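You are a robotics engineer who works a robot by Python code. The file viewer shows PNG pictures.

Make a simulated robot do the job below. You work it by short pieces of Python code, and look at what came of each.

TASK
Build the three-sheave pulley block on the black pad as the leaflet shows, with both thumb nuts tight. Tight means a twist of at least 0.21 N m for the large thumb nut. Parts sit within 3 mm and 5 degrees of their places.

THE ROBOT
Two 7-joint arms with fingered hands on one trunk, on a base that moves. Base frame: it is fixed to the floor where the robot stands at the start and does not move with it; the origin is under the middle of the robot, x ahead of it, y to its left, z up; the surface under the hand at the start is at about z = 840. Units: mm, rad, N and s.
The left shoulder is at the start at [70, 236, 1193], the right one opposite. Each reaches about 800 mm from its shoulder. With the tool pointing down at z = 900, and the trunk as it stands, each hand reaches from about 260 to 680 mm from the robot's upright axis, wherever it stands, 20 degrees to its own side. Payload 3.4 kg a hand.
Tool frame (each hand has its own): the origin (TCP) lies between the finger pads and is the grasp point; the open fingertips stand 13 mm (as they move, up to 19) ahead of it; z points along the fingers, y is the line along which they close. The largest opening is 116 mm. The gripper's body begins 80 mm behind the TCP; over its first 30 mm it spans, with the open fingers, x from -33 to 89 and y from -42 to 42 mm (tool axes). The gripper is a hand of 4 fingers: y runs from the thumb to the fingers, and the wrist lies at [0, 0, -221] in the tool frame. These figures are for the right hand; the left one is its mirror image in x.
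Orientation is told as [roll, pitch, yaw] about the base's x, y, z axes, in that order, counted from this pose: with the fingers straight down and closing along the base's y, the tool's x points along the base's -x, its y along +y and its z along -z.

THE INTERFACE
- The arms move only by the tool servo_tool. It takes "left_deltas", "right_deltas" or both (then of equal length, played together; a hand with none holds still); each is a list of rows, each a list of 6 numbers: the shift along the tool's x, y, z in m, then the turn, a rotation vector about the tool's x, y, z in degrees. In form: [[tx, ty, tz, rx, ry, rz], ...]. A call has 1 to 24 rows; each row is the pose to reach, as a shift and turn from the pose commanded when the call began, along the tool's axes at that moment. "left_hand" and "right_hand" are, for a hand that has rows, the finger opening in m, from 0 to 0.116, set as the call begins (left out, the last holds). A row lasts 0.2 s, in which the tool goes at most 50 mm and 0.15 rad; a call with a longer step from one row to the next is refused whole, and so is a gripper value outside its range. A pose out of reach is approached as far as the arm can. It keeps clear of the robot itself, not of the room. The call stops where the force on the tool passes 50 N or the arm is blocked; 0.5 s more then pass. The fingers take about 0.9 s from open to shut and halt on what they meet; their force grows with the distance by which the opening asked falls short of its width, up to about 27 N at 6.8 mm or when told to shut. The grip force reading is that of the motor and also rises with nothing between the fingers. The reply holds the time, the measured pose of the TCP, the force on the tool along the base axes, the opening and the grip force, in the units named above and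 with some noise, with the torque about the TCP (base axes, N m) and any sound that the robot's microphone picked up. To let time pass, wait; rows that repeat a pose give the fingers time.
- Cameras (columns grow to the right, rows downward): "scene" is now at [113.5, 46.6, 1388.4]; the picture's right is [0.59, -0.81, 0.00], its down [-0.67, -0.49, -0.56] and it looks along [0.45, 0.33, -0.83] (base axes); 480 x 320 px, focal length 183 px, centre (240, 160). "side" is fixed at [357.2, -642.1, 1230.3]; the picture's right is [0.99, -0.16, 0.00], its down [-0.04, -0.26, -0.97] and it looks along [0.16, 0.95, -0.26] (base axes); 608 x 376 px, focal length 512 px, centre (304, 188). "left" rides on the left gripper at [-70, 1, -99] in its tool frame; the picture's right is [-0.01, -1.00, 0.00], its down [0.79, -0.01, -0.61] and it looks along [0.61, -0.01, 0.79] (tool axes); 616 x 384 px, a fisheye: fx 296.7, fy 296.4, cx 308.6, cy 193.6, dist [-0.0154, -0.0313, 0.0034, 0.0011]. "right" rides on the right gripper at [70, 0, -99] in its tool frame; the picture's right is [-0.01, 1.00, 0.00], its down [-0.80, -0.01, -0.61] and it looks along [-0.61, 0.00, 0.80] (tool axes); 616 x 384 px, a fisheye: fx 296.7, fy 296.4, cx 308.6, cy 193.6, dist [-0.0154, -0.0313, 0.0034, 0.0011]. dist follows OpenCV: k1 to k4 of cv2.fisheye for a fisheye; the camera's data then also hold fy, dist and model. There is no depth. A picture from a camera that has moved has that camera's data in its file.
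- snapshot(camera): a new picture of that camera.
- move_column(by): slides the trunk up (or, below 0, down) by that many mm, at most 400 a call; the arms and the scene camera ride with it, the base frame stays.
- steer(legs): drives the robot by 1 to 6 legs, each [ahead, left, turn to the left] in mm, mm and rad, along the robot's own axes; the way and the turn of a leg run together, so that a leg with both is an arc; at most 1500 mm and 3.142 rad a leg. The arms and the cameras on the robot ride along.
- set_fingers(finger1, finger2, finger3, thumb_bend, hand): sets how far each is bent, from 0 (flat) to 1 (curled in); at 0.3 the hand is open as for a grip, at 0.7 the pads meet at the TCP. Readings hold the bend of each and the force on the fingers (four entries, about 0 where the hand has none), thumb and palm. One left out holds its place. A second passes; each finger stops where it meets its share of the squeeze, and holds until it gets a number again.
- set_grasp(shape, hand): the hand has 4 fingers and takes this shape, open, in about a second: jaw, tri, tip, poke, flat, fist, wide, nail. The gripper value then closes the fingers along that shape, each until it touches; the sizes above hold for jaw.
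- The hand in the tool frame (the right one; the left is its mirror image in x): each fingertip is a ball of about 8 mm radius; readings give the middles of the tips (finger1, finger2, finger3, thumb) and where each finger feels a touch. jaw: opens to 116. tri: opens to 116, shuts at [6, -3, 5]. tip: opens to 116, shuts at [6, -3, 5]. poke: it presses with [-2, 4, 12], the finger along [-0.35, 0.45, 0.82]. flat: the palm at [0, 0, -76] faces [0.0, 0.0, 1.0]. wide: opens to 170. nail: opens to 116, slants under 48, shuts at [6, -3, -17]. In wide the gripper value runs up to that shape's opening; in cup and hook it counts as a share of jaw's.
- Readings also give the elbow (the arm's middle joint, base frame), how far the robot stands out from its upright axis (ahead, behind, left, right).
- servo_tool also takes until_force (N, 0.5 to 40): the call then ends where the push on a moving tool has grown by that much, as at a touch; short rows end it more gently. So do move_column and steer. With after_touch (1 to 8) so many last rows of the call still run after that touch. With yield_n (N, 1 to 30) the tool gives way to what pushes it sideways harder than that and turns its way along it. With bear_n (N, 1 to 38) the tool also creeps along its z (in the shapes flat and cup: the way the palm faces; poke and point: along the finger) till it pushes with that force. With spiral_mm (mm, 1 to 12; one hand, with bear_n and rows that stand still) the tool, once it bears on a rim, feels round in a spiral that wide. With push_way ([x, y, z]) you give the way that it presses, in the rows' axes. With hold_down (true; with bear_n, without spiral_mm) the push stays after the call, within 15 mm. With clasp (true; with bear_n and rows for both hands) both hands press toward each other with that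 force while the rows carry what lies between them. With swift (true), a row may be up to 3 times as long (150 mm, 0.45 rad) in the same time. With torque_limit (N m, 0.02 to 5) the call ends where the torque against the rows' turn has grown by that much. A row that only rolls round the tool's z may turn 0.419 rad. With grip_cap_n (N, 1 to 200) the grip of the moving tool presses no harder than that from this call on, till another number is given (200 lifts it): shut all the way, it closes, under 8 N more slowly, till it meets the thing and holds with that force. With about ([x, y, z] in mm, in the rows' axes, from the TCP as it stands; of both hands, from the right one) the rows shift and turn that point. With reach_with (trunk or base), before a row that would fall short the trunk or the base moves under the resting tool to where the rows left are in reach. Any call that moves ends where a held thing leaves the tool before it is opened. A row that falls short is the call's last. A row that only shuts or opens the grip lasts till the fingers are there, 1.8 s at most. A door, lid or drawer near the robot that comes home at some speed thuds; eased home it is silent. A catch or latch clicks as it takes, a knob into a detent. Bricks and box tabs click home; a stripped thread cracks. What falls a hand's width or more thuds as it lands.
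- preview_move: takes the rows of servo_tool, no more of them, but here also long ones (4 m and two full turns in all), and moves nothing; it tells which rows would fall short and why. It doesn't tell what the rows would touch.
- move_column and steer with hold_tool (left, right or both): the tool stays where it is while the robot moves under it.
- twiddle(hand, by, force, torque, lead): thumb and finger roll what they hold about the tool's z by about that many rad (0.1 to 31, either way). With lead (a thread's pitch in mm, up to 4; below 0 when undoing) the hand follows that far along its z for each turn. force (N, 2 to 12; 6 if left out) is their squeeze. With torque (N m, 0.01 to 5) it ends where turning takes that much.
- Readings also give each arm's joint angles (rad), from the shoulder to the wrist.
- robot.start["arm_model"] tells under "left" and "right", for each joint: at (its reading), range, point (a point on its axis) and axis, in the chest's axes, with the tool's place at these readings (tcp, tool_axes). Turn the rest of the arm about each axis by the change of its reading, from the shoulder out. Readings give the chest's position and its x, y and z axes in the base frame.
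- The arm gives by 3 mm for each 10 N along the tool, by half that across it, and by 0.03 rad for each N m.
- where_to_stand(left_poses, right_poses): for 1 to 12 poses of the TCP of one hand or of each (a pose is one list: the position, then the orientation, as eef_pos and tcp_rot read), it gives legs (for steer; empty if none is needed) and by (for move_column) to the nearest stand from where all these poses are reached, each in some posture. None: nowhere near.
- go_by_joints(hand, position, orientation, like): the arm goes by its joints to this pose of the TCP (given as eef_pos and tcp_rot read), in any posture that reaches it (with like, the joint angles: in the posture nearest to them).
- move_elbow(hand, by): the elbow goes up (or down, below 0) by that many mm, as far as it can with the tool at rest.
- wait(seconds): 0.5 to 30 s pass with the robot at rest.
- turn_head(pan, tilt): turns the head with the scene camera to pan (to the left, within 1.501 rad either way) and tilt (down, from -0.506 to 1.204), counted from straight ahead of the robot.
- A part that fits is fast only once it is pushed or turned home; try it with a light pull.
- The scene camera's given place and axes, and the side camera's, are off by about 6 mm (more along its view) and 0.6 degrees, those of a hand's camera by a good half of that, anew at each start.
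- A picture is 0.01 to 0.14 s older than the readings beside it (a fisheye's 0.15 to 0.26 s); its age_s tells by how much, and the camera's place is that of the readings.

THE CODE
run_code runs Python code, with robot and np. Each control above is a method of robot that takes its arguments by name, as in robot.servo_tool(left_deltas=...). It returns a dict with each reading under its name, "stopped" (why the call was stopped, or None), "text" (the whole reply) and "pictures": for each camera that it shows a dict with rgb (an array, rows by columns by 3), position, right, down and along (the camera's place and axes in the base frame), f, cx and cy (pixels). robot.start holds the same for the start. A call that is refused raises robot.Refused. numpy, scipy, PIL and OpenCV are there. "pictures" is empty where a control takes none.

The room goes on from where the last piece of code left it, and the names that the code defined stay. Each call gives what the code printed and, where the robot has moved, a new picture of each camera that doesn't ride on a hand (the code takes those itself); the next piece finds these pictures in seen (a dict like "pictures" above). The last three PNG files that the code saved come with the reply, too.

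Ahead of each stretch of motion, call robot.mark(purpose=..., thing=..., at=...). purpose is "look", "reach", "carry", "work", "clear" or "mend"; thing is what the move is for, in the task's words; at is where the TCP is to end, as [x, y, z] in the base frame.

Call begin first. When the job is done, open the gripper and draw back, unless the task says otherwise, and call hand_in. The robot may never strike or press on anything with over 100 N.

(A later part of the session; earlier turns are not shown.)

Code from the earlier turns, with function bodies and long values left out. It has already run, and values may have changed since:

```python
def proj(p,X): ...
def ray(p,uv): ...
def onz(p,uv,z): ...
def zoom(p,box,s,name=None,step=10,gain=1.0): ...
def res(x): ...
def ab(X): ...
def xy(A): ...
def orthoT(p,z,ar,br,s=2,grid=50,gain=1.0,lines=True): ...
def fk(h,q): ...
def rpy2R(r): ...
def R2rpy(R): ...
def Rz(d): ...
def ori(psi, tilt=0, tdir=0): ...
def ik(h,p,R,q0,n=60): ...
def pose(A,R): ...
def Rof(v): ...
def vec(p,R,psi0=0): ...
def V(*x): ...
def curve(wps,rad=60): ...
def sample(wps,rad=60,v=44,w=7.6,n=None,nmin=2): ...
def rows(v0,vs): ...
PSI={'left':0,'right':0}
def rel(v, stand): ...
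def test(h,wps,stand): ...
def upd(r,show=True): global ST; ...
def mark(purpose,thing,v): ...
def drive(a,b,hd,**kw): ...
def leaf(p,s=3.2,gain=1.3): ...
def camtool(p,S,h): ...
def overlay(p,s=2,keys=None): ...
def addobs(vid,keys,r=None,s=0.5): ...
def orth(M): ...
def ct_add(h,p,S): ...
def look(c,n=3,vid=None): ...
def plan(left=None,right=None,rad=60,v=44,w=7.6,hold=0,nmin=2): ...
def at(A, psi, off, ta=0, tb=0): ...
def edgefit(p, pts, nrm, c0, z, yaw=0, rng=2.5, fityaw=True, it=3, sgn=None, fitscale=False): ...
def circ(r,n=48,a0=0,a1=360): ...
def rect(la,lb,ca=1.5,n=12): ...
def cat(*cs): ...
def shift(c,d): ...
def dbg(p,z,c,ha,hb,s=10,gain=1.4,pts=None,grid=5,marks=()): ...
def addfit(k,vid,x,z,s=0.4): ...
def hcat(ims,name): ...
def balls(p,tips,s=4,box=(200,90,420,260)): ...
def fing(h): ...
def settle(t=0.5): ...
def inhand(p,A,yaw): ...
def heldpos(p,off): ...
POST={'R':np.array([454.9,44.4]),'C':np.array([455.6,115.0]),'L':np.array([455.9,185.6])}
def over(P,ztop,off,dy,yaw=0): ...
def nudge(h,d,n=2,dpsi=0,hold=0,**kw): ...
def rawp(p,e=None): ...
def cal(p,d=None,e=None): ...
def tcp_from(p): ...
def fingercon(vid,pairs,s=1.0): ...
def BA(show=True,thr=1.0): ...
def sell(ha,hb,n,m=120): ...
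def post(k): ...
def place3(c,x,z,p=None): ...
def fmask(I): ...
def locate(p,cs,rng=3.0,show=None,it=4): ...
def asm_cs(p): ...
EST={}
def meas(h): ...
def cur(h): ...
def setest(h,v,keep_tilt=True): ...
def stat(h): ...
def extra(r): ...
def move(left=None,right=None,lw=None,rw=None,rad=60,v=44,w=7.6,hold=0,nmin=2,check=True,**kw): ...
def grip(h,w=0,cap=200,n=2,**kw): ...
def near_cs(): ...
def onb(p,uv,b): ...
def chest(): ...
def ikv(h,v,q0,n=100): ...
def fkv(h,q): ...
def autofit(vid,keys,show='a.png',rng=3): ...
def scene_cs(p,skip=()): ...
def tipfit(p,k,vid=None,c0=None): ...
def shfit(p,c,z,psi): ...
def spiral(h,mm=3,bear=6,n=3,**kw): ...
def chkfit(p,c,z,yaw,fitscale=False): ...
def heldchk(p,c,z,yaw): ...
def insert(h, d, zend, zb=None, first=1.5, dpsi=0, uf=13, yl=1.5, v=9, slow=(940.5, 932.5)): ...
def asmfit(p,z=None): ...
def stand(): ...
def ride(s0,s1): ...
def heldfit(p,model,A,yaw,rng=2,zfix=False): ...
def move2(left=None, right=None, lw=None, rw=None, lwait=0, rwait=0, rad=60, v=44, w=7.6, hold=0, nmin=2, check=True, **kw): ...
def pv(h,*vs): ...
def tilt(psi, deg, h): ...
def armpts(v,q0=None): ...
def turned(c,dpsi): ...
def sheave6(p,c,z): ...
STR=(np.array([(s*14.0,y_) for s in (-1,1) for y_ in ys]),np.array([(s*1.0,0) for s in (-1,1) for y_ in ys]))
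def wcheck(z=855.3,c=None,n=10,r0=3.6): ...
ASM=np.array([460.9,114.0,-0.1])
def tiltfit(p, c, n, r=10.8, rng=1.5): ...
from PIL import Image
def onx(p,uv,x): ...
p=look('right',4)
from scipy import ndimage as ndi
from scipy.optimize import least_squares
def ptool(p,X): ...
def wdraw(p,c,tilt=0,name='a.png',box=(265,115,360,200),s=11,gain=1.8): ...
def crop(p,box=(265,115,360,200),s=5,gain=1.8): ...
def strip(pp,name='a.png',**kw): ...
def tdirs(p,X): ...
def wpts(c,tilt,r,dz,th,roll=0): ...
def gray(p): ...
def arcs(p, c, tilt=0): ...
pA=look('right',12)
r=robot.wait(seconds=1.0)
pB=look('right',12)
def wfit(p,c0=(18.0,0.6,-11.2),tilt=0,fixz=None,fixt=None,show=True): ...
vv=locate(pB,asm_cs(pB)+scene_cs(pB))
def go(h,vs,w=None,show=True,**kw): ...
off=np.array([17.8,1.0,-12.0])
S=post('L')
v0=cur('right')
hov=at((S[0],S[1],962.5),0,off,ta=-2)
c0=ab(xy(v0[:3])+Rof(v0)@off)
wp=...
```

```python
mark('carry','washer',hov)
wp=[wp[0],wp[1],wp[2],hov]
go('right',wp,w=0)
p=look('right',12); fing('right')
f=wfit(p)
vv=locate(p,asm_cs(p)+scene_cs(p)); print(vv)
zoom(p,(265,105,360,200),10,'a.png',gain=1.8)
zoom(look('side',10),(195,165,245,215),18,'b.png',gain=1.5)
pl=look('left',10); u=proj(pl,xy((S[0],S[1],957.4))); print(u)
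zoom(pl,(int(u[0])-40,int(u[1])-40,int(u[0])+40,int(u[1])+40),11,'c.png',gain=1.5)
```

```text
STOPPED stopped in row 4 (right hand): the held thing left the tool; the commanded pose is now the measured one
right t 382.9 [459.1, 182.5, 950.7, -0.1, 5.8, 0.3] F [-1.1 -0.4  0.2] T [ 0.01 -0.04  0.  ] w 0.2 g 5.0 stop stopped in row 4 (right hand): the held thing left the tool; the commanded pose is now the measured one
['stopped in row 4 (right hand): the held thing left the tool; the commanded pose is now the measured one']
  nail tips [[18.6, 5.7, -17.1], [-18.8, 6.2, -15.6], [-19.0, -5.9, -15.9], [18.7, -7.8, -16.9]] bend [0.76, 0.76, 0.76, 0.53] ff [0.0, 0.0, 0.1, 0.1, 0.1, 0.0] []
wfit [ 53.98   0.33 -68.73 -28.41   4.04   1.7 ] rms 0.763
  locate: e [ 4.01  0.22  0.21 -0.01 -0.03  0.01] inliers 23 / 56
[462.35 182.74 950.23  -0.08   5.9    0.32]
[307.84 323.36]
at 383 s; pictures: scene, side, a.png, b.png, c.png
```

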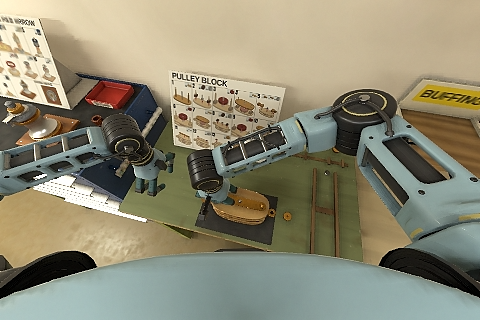

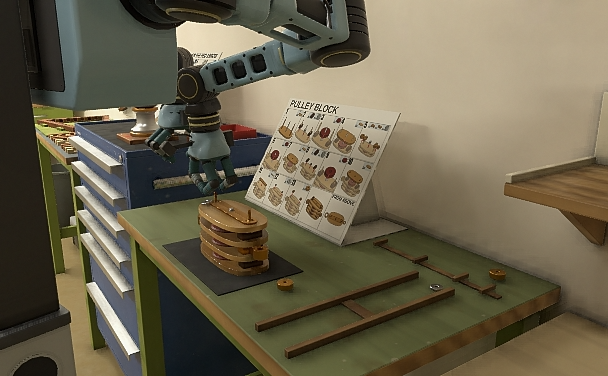

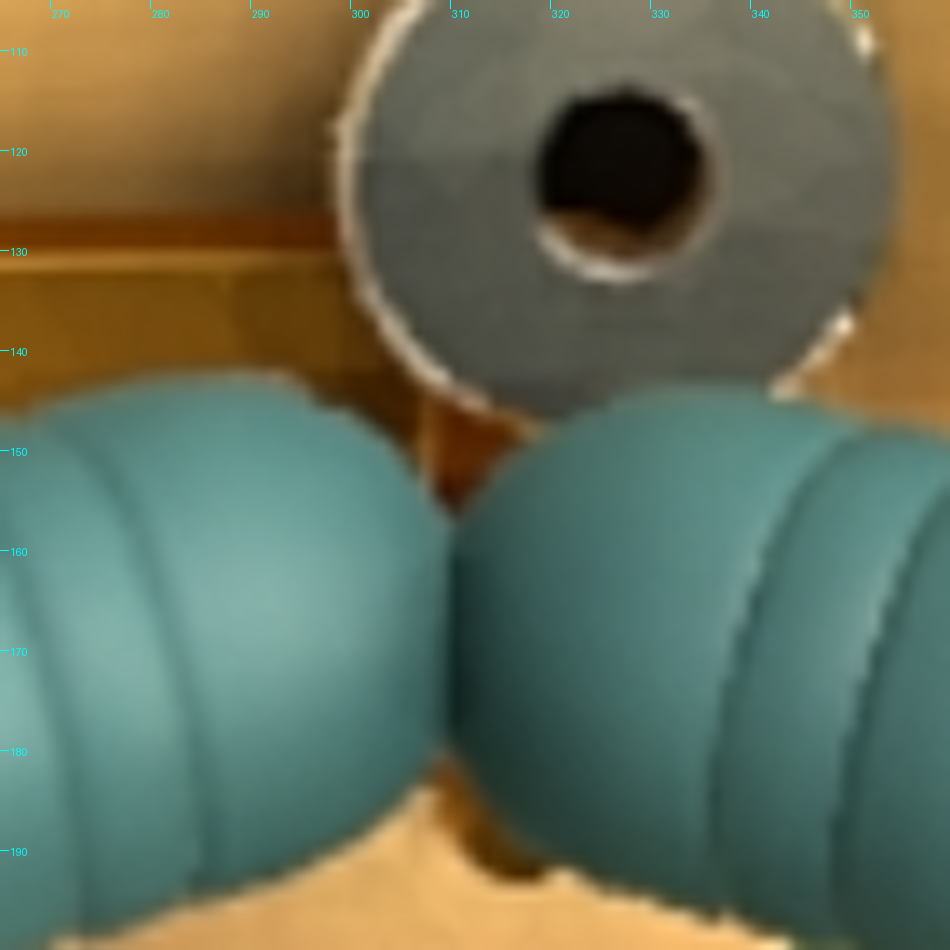

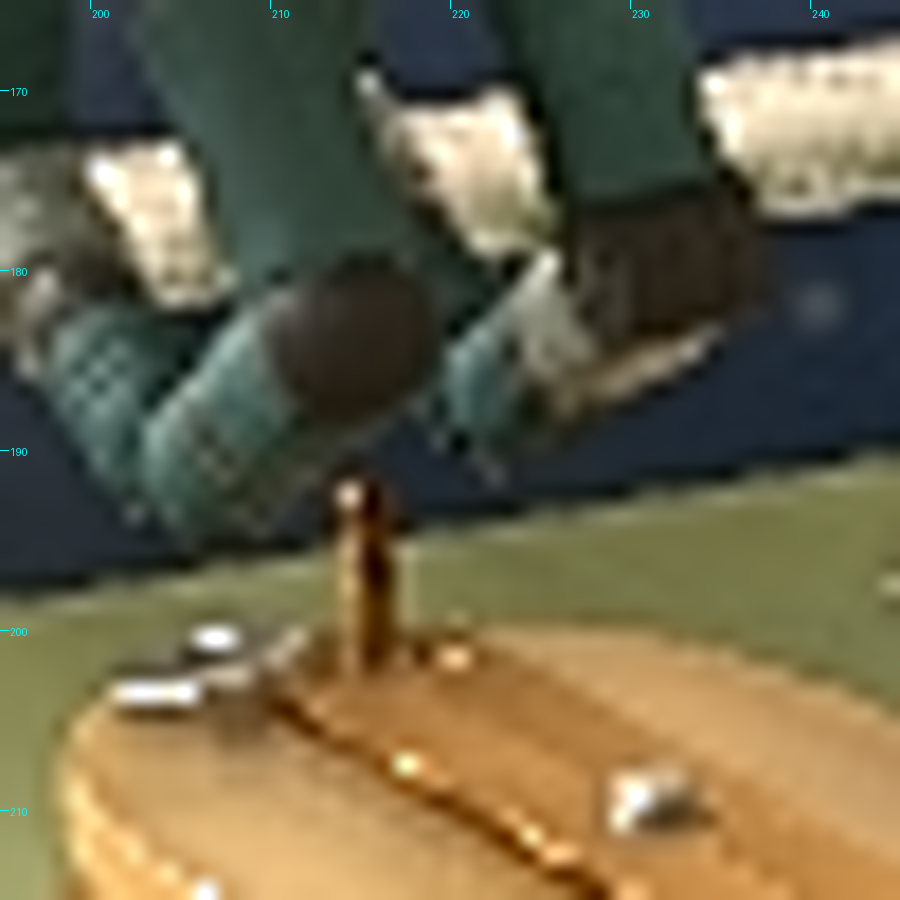

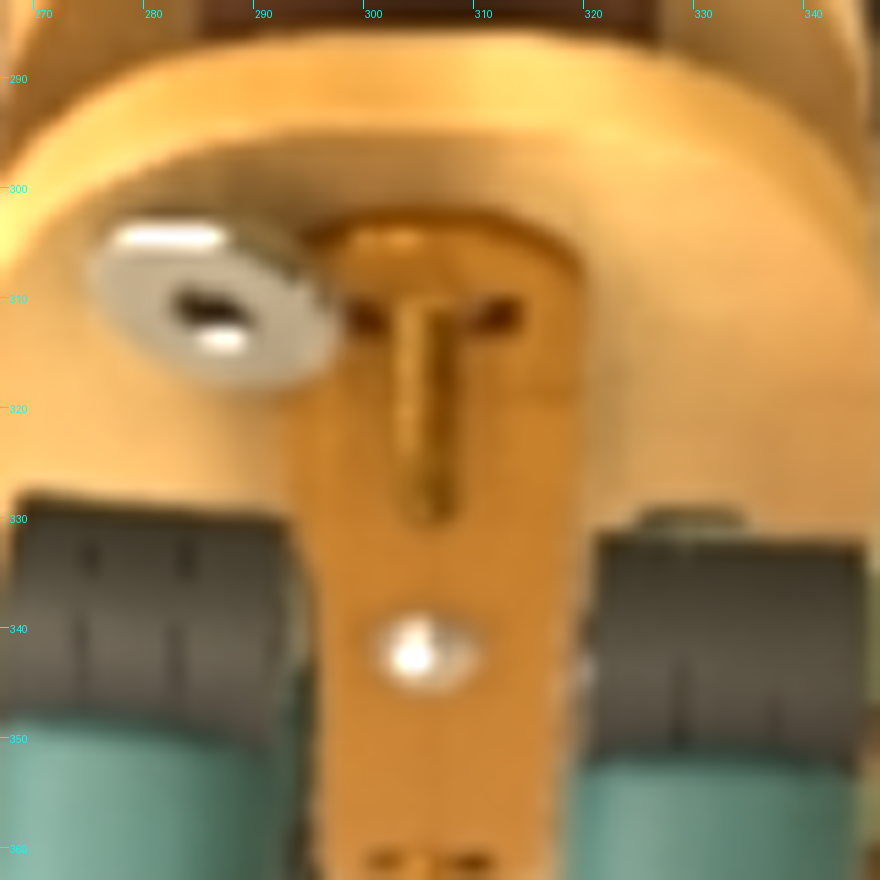

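```python
mark('mend','washer',cur('right'))
settle(0.5)
p=look('right',12)
vv=locate(p,asm_cs(p)+scene_cs(p)); print(vv); stat('right')
zoom(p,(220,50,420,230),5,'a.png',gain=1.6)
zoom(look('side',10),(195,165,245,215),18,'b.png',gain=1.5)
pl=look('left',10); u=proj(pl,xy((S[0],S[1],957.4))); print(u)
zoom(pl,(int(u[0])-50,int(u[1])-50,int(u[0])+30,int(u[1])+30),11,'c.png',gain=1.2)
```

```text
locate: e [ 1.55  0.53 -0.33 -0.01 -0.    0.01] inliers 39 / 70
[460.34 182.72 949.32  -0.09   5.92   0.31]
right t 383.4 [459.0, 181.9, 949.9, -0.1, 5.8, 0.3] F [0.2 0.1 0.2] T [-0.    0.01  0.02] w 0.2 g 9.8 stop None
[307.16 323.29]
at 383 s; pictures: scene, side, a.png, b.png, c.png
```

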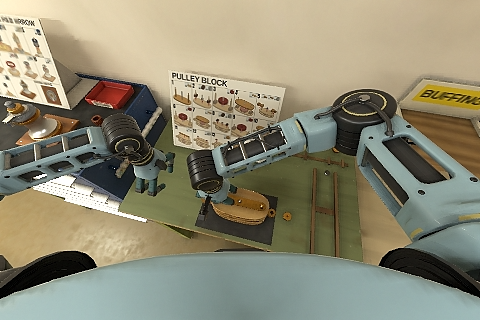

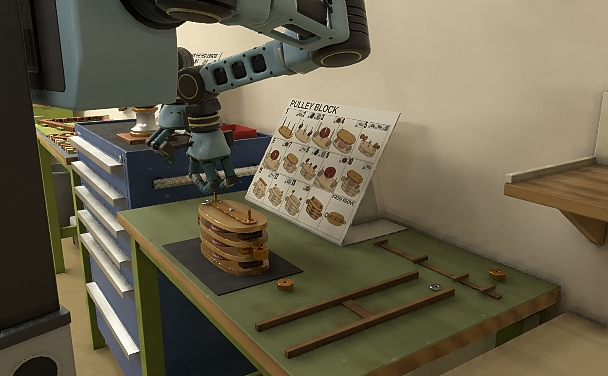

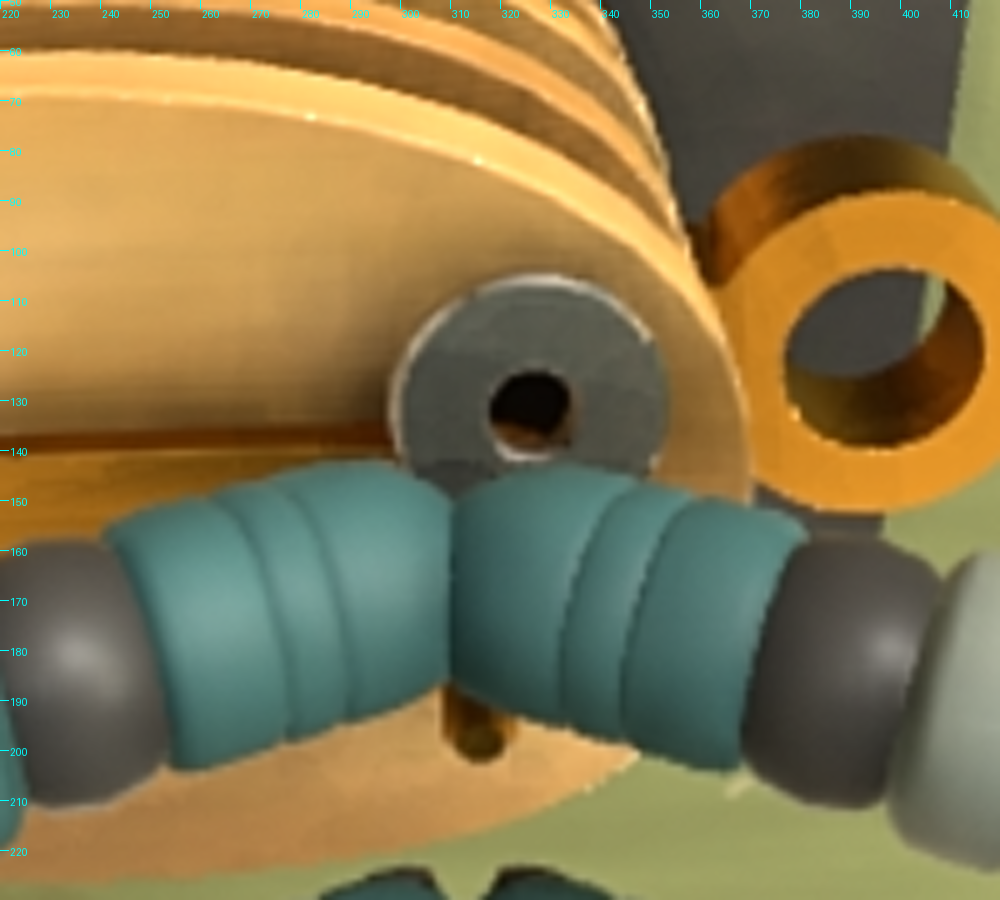

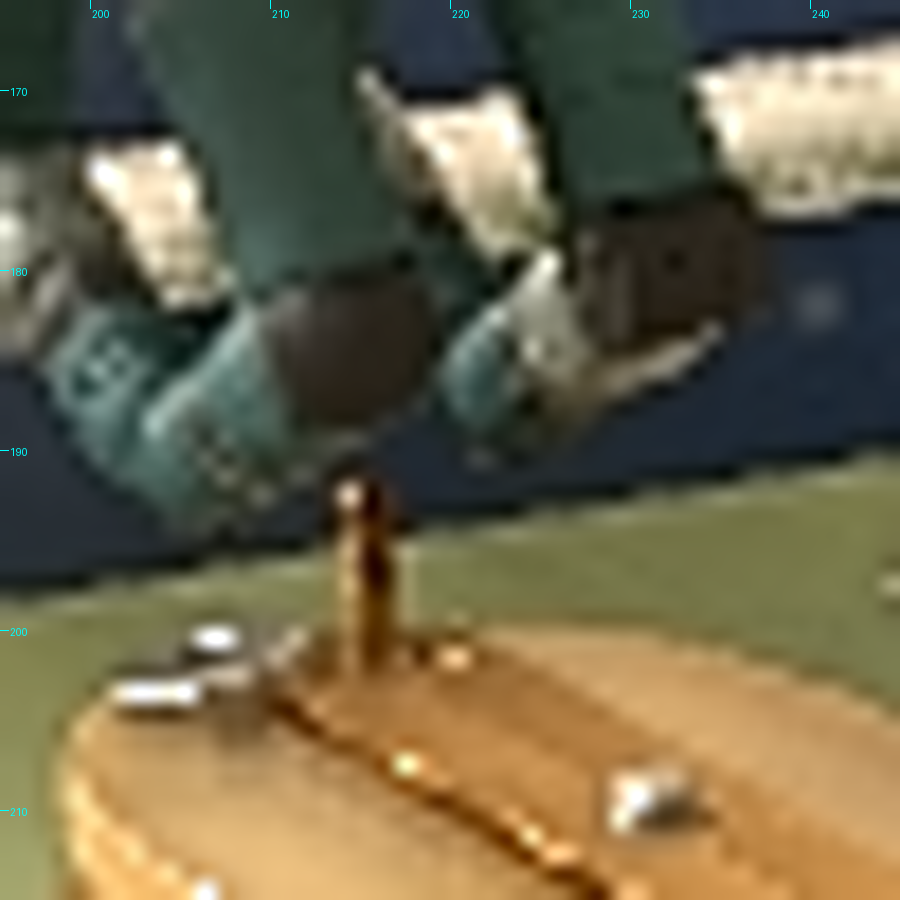

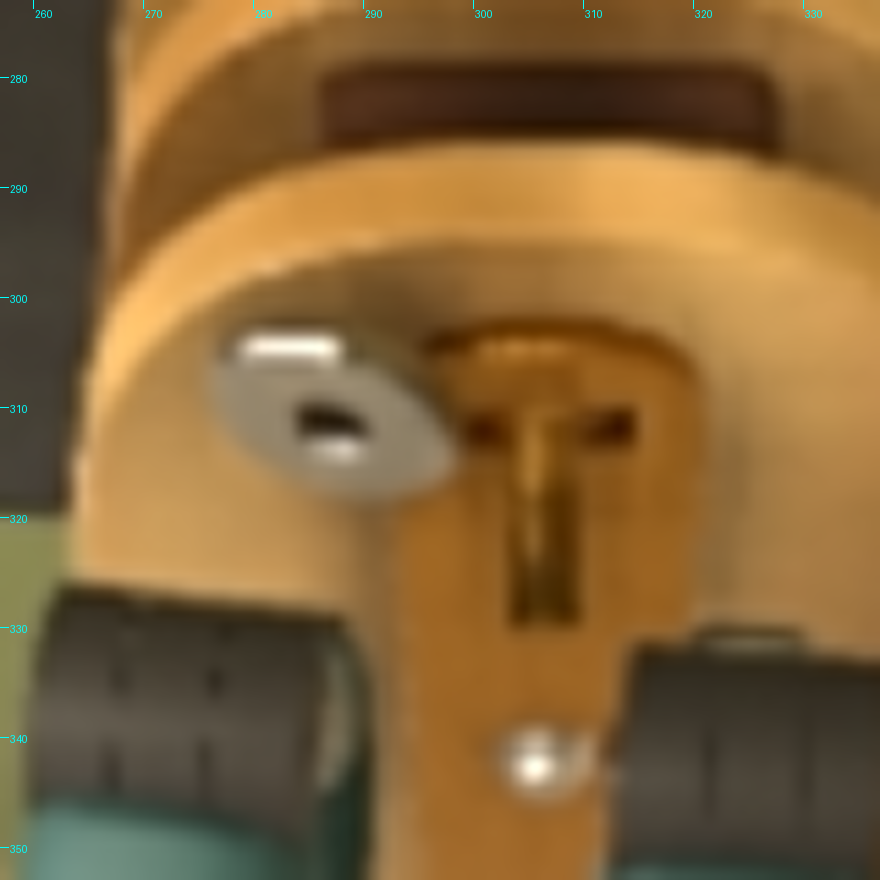

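```python
print(STR if not callable(STR) else 'fn')
# picture with the located pose: corrected copy
def fixpic(p,v):
    P,R=tcp_from(p); Pn=xy(np.array(v[:3])); Rn=Rof(v)
    q=dict(p); M=Rn@R.T
    q['position']=Pn+M@(np.array(p['position'],float)-P)
    for k in ('right','down','along'): q[k]=M@np.array(p[k],float)
    return q
pf=fixpic(p,vv)
print(tcp_from(pf)[0],xy(vv[:3]))
def wworld(q,c0,lean0,dir0,ths,r=10.9):
    # fit of the outer top edge + hole in the bench frame; lean about a horizontal axis
    im=gray(q); sat=(im[...,0]-im[...,2])/(im.sum(2)+30); lum=im.mean(2)
    def frame(l,d):
        l=np.radians(l); d=np.radians(d)
        up=np.array([np.cos(d)*np.cos(l),np.sin(d)*np.cos(l),np.sin(l)]); s=np.array([-np.sin(d),np.cos(d),0]); return up,s,np.cross(up,s)
    return frame
img=dbg(pf,936.0,(452,188),26,30,s=16,gain=1.5)
print(type(img))
```

```text
(array([[-14., -66.],
       [-14., -60.],
       [-14., -54.],
       [-14., -48.],
       [-14., -42.],
       [-14., -36.],
       [-14., -30.],
       [-14., -24.],
       [-14., -18.],
       [-14., -12.],
       [-14.,  -6.],
       [-14.,   0.],
       [-14.,   6.],
       [-14.,  12.],
       [-14.,  18.],
       [-14.,  24.],
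       [-14.,  30.],
       [-14.,  36.],
       [-14.,  42.],
       [-14.,  48.],
       [-14.,  54.],
       [-14.,  60.],
       [-14.,  66.],
       [ 14., -66.],
       [ 14., -60.],
       [ 14., -54.],
       [ 14., -48.],
       [ 14., -42.],
       [ 14., -36.],
       [ 14., -30.],
       [ 14., -24.],
       [ 14., -18.],
       [ 14., -12.],
       [ 14.,  -6.],
       [ 14.,   0.],
       [ 14.,   6.],
       [ 14.,  12.],
       [ 14.,  18.],
       [ 14.,  24.],
       [ 14.,  30.],
       [ 14.,  36.],
       [ 14.,  42.],
       [ 14.,  48.],
       [ 14.,  54.],
       [ 14.,  60.],
       [ 14.,  66.]]), array([[-1.,  0.],
       [-1.,  0.],
       [-1.,  0.],
       [-1.,  0.],
       [-1.,  0.],
       [-1.,  0.],
       [-1.,  0.],
       [-1.,  0.],
       [-1.,  0.],
       [-1.,  0.],
       [-1.,  0.],
       [-1.,  0.],
       [-1.,  0.],
       [-1.,  0.],
       [-1.,  0.],
       [-1.,  0.],
       [-1.,  0.],
       [-1.,  0.],
       [-1.,  0.],
       [-1.,  0.],
       [-1.,  0.],
       [-1.,  0.],
       [-1.,  0.],
       [ 1.,  0.],
       [ 1.,  0.],
       [ 1.,  0.],
       [ 1.,  0.],
       [ 1.,  0.],
       [ 1.,  0.],
       [ 1.,  0.],
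       [ 1.,  0.],
       [ 1.,  0.],
       [ 1.,  0.],
       [ 1.,  0.],
       [ 1.,  0.],
       [ 1.,  0.],
       [ 1.,  0.],
       [ 1.,  0.],
       [ 1.,  0.],
       [ 1.,  0.],
       [ 1.,  0.],
       [ 1.,  0.],
       [ 1.,  0.],
       [ 1.,  0.],
       [ 1.,  0.],
       [ 1.,  0.]]))
[341.19 359.01 949.32] [341.19 359.01 949.32]
<class 'PIL.Image.Image'>
at 383 s; pictures: none, as the robot has not moved
```

```python
img.save('a.png')
def wframe(l,d):
    l=np.radians(l); d=np.radians(d)
    up=np.array([np.cos(d)*np.cos(l),np.sin(d)*np.cos(l),np.sin(l)]); s=np.array([-np.sin(d),np.cos(d),0]); return up,s,np.cross(up,s)
def wring(q5,r,dz,th):
    up,s,n=wframe(q5[3],q5[4]); th=np.radians(np.atleast_1d(th))
    return np.array(q5[:3])+r*(np.outer(np.cos(th),up)+np.outer(np.sin(th),s))-dz*n
def wshow(pic,q5,name,box,s,gain=1.5,r=10.9):
    from PIL import ImageDraw
    im=Image.fromarray(np.clip(np.asarray(pic['rgb'],float)*gain,0,255).astype('uint8')).crop(box).resize(((box[2]-box[0])*s,(box[3]-box[1])*s),Image.BICUBIC)
    d=ImageDraw.Draw(im)
    for rr,dz,col in ((r,0,'red'),(3.6,0,'red'),(r,3.5,'cyan'),(3.6,3.5,'cyan')):
        for X in wring(q5,rr,dz,np.arange(0,360,7.5)):
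            u,w=proj(pic,xy(X)); x=(u+0.5-box[0])*s;y=(w+0.5-box[1])*s
            d.ellipse((x-1.5,y-1.5,x+1.5,y+1.5),fill=col)
    im.save(name)
c=ab(onz(pf,(326.3,132.3),939.0)); print(c)
q5=np.array([c[0],c[1],939.0,14,-10])
wshow(pf,q5,'b.png',(290,95,365,160),13)
# left camera, shifted so that the stud matches
print(proj(pl,xy((S[0],S[1],957.4))),proj(pl,xy((S[0],S[1],936))))
wshow(pl,q5,'c.png',(268,290,323,335),18,gain=1.2)
```

```text
[441.17 188.79 939.  ]
[307.16 323.29] [307.15 303.75]
at 383 s; pictures: a.png, b.png, c.png
```

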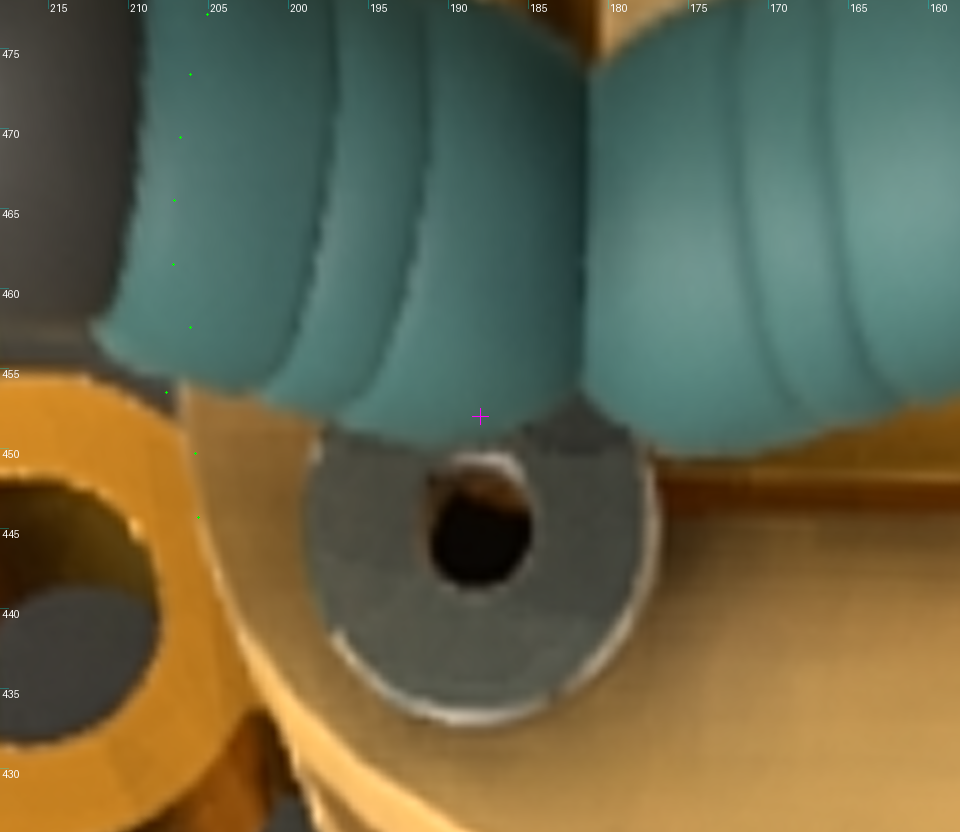

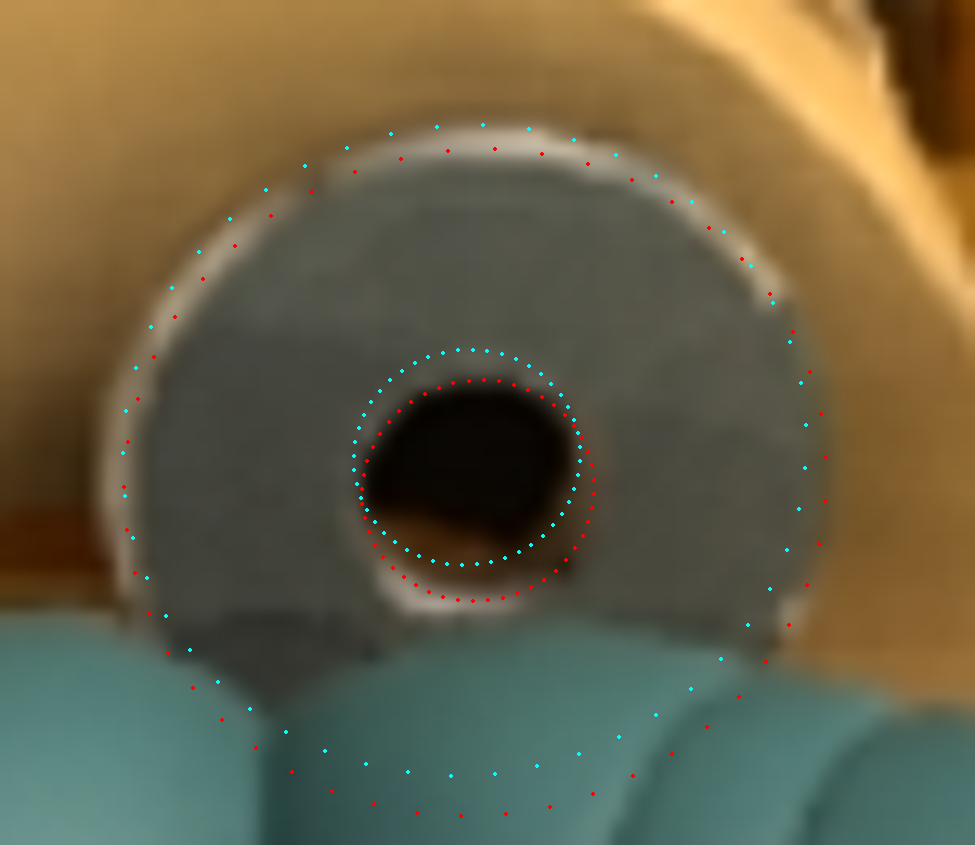

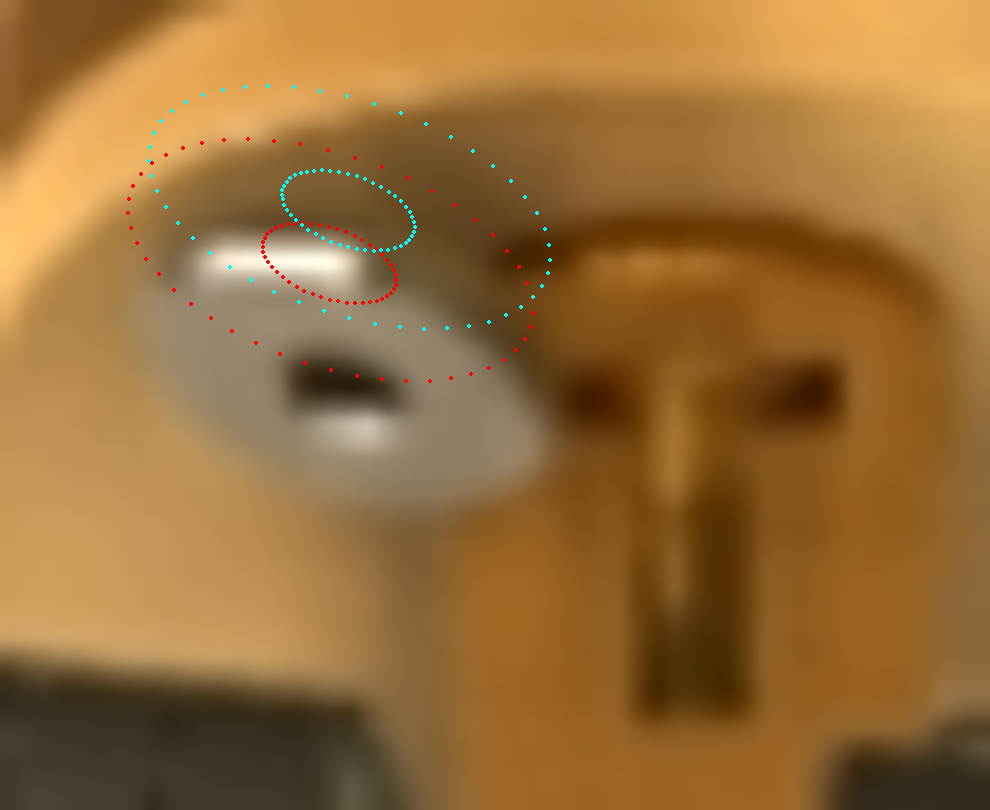

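```python
for z in (957.4,956,955): print(z,ab(onz(pf,(316.0,198.0),z)).round(2))
try: print(tipfit(pf,'L'))
except Exception as e: print(e)
zoom(p,(295,175,340,215),20,'a.png',gain=2.0)
# earlier picture with the stud free: pB (located) 
pBf=fixpic(pB,locate(pB,asm_cs(pB)+scene_cs(pB)))
dbg(pBf,936.0,(461,185),22,26,s=18,gain=1.8).save('b.png')
zoom(pBf,(290,180,350,255),12,'c.png',gain=1.6)
print(proj(pBf,xy((S[0],S[1],957.4))),proj(pBf,xy((S[0],S[1],936))))
print(POST,ASM)
```

```text
957.4 [459.88 184.3  957.4 ]
956 [461.24 184.34 956.  ]
955 [462.21 184.37 955.  ]
(array([460.54, 183.47,   0.  ]), <PIL.Image.Image image mode=RGB size=200x200 at 0x7F46B043C730>)
  locate: e [ 1.19  0.41 -1.4  -0.   -0.01  0.02] inliers 39 / 78
[323.34 231.48] [321.52 188.87]
{'R': array([454.9,  44.4]), 'C': array([455.6, 115. ]), 'L': array([455.9, 185.6])} [460.9 114.   -0.1]
at 383 s; pictures: a.png, b.png, c.png
```

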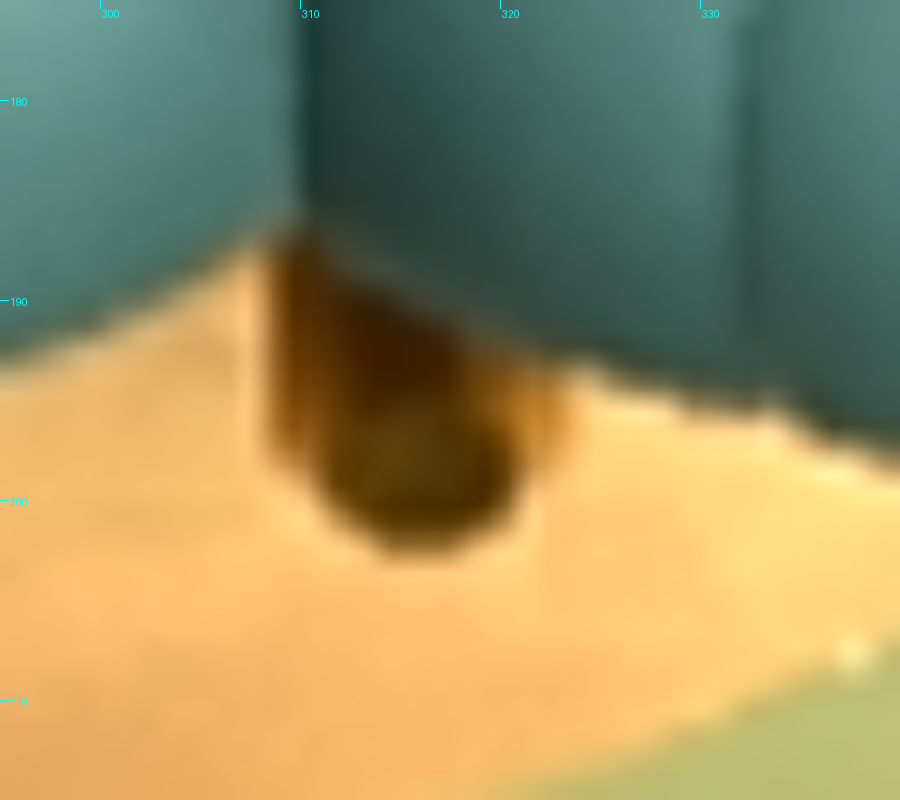

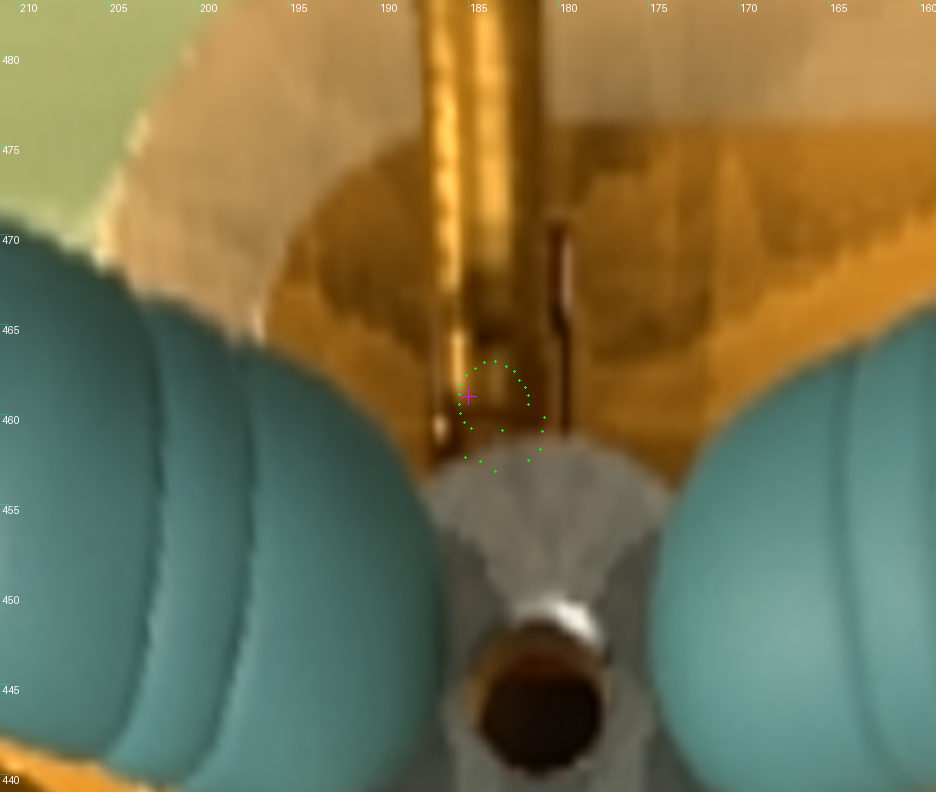

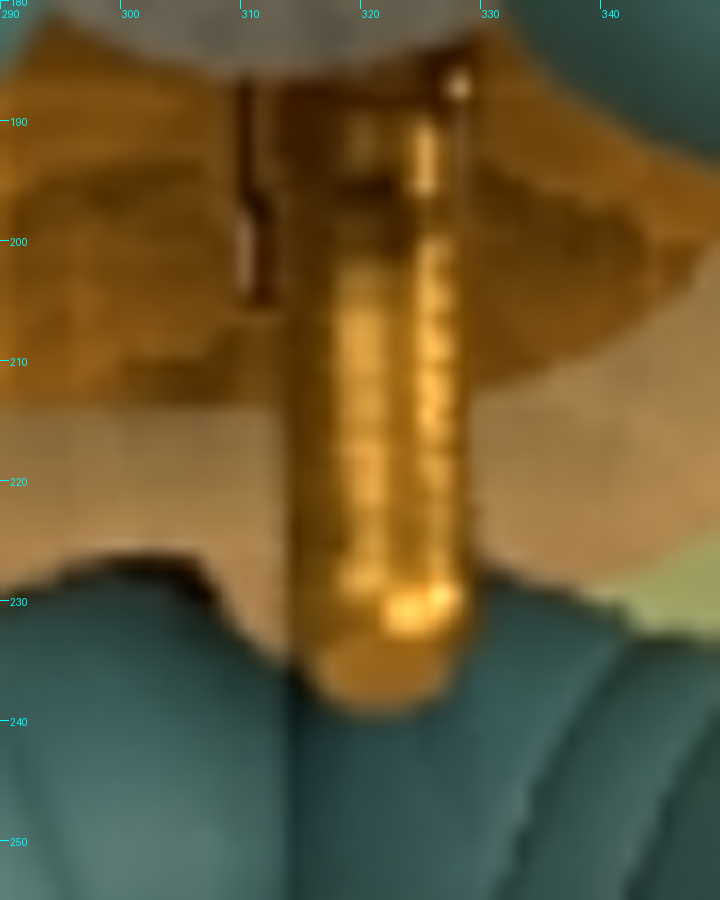

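```python
print(tilt(-15,9,'right'), tilt(0,9,'right'))
setest('right',vv); EST['right']=vv.copy()
BALL=np.array([19.2,0.7,-17.0])
ta_,tb_=tilt(-15,9,'right')
g0=at((440.6,188.9,941.6),-15,BALL,ta_,tb_)
print(g0, Rof(g0).round(3))
for nm,o in (('idleR',(-19.2,-23,-17)),('idleL',(-19.2,23,-17)),('thumb',(19.2,-23,-17)),('f1',(19.2,23,-17))):
    print(nm,ab(xy(g0[:3])+Rof(g0)@np.array(o)).round(1))
```

```text
(np.float64(8.693332436601612), np.float64(-2.3293714059226867)) (np.float64(8.999999999999998), np.float64(-8.334160970595508e-17))
[461.31 182.63 927.81 -15.     8.69  -2.33] [[-0.97 -0.17  0.15]
 [-0.17  0.98  0.03]
 [-0.16 -0.   -0.99]]
idleR [471.1 156.2 947.6]
idleL [483.  200.6 947.6]
thumb [434.5 166.  941.6]
f1 [446.4 210.4 941.6]
at 383 s; pictures: none, as the robot has not moved
```

```python
mark('mend','washer',g0)
v0=cur('right'); g1=g0+V(0,0,5)
go('right',[v0+(g1-v0)*s for s in (0.15,0.5,0.85,1.0)],w=31,grip_cap_n=6)
p=look('right',12); fing('right')
vv=locate(p,asm_cs(p)+scene_cs(p)); print(vv,cur('right'))
pf=fixpic(p,vv)
zoom(p,(235,85,395,255),6,'a.png',gain=1.6)
zoom(look('side',10),(190,170,240,220),18,'b.png',gain=1.5)
```

```text
right t 384.7 [461.0, 182.2, 932.9, -14.9, 8.8, -2.8] F [ 0.7  0.9 -0.3] T [ 0.01 -0.    0.01] w 30.5 g 0.1 stop None
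  nail tips [[18.5, 23.3, -17.8], [-18.7, 23.4, -17.2], [-19.0, -23.4, -17.0], [19.5, -23.0, -18.1]] bend [0.63, 0.63, 0.63, 0.48] ff [0.1, 0.1, 0.0, 0.1, 0.1, 0.1] []
  locate: e [ 2.02 -0.25  0.05 -0.04 -0.01  0.05] inliers 40 / 71
[463.08 182.78 933.   -14.71   8.84  -2.77] [461.31 182.63 932.81 -15.     8.69  -2.33]
at 385 s; pictures: scene, side, a.png, b.png
```

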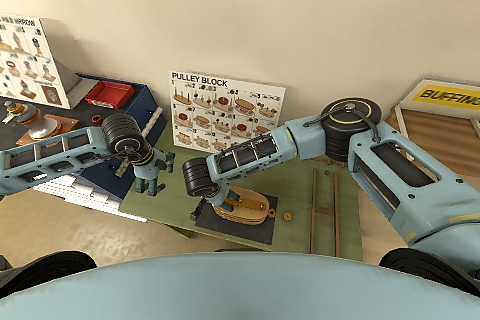

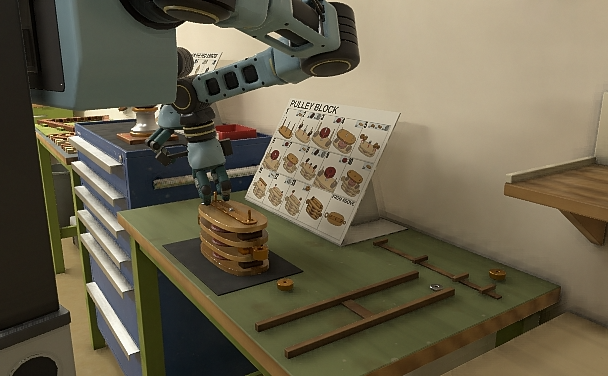

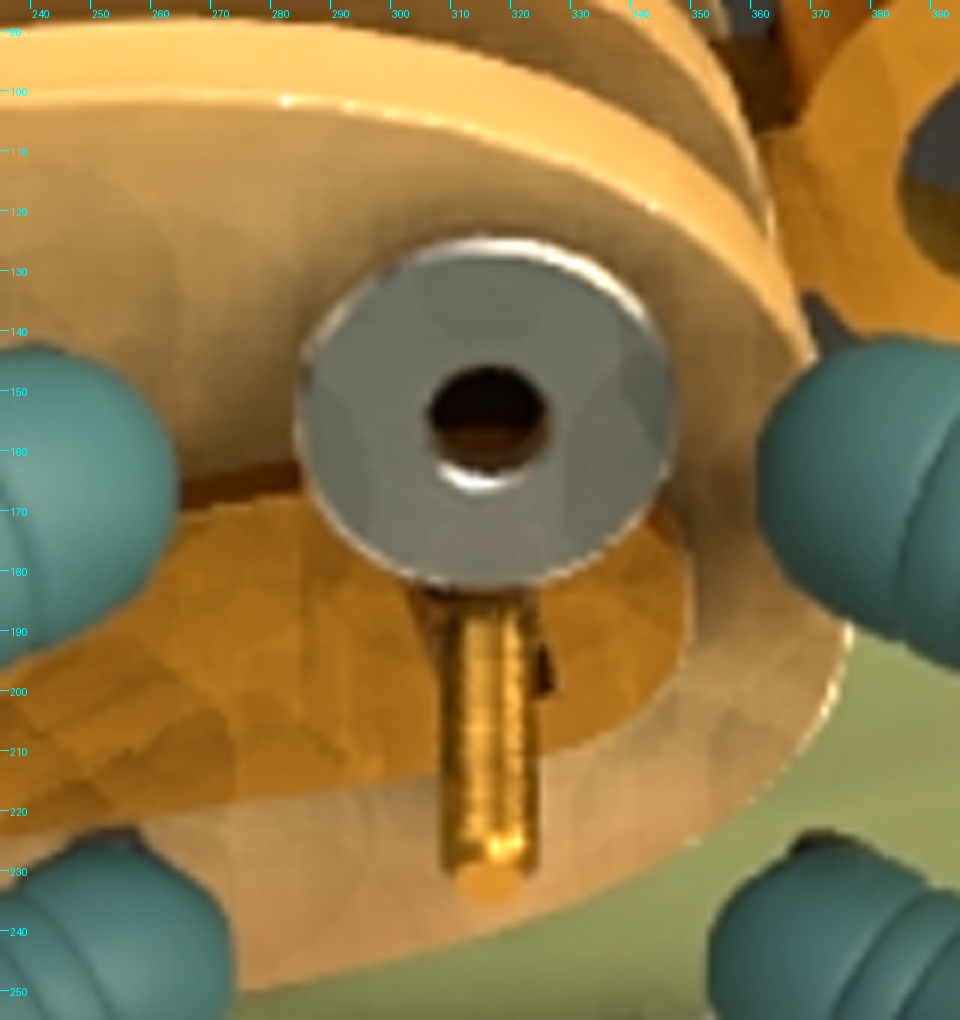

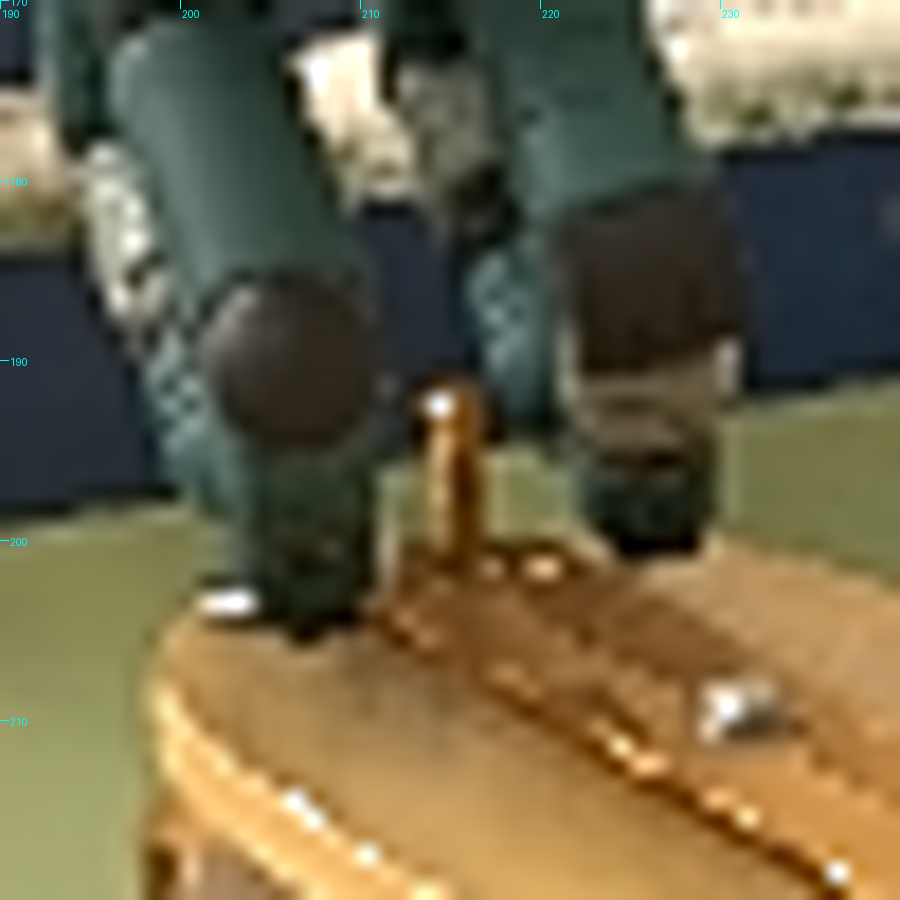

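```python
def scan_edge(pic,img,Xs,sg):
    uv=np.array([proj(pic,xy(X)) for X in Xs])
    g=ndi.map_coordinates(img,[uv[:,1],uv[:,0]],order=3,mode='nearest')
    d=ndi.gaussian_filter1d(g,2,order=1); d=np.abs(d) if sg==0 else d*sg
    k=np.argmax(d[2:-2])+2
    den=d[k-1]-2*d[k]+d[k+1]; f=0.5*(d[k-1]-d[k+1])/den if den<0 else 0
    return uv[k]+np.clip(f,-1,1)*(uv[k+1]-uv[k-1])/2,d[k]
def wfit2(pic,q5,ths,r=10.9,ch=0.4,fix={},rng=1.5,show=True,its=3):
    # silhouette of the washer: top rim where the wall is hidden, bottom rim where it is seen
    im=gray(pic); sat=(im[...,0]-im[...,2])/(im.sum(2)+30)
    q=np.array(q5,float); O=ab(np.array(pic['position'],float))
    for it in range(its):
        up,s,n=wframe(q[3],q[4]); U=[];DZ=[]
        for th in ths:
            e=np.cos(np.radians(th))*up+np.sin(np.radians(th))*s
            dz=3.5-ch if (O-q[:3]-r*e)@e>0 else ch
            u,st=scan_edge(pic,sat,[wring(q,x,dz,th)[0] for x in np.linspace(r-rng,r+rng,41)],+1)
            U.append(u);DZ.append(dz)
        D=np.array([ab(np.array(pic['position'],float)+ray(pic,u))-O for u in U]); DZ=np.array(DZ)
        def res(x):
            up,s,n=wframe(x[3],x[4]); C=x[:3]-DZ[:,None]*n
            t=((C-O)@n)/(D@n); X=O+D*t[:,None]
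            out=list(np.linalg.norm(X-C,axis=1)-x[5])
            out.append((x[5]-r)*(10 if 2 not in fix else 0.001))
            for k,val in fix.items(): out.append((x[k]-val)*10)
            out+= [(x[3]-q5[3])*0.003,(x[4]-q5[4])*0.002]
            return np.array(out)
        sl=least_squares(res,[*q[:5],r],loss='soft_l1',f_scale=0.1); q=sl.x[:5]; rng=1.0
    if show: print('wfit2',sl.x.round(2),'rms',np.sqrt(np.mean(sl.fun[:len(U)]**2)).round(3))
    return sl.x
c=ab(onz(pf,(316.2,155.5),939.3)); print(c)
ths=np.arange(0,360,7.5)
f1=wfit2(pf,[c[0],c[1],939.3,17,-15],ths)
f2=wfit2(pf,[c[0],c[1],939.3,17,-15],ths,fix={2:939.3})
wshow(pf,f1,'a.png',(275,115,355,195),12)
print('tip',[ab(onz(pf,(316.3,231.8),z)).round(2) for z in (957.4,958.4,959.4)], tipfit(pf,'L')[0])
print('base',[ab(onz(pf,(315.8,186.5),z)).round(2) for z in (936,937.6)])
dbg(pf,937.0,(456,185),26,26,s=18,gain=1.6).save('b.png')
```

```text
[442.56 190.11 939.3 ]
wfit2 [440.42 190.6  942.92  10.64 -35.67  10.9 ] rms 0.123
wfit2 [443.27 189.92 939.3   10.95 -35.49  11.42] rms 0.126
tip [array([461.76, 185.06, 957.4 ]), array([460.42, 185.38, 958.4 ]), array([459.09, 185.71, 959.4 ])] [460.55 185.27   0.  ]
base [array([460.59, 185.38, 936.  ]), array([459.02, 185.77, 937.6 ])]
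at 385 s; pictures: a.png, b.png
```

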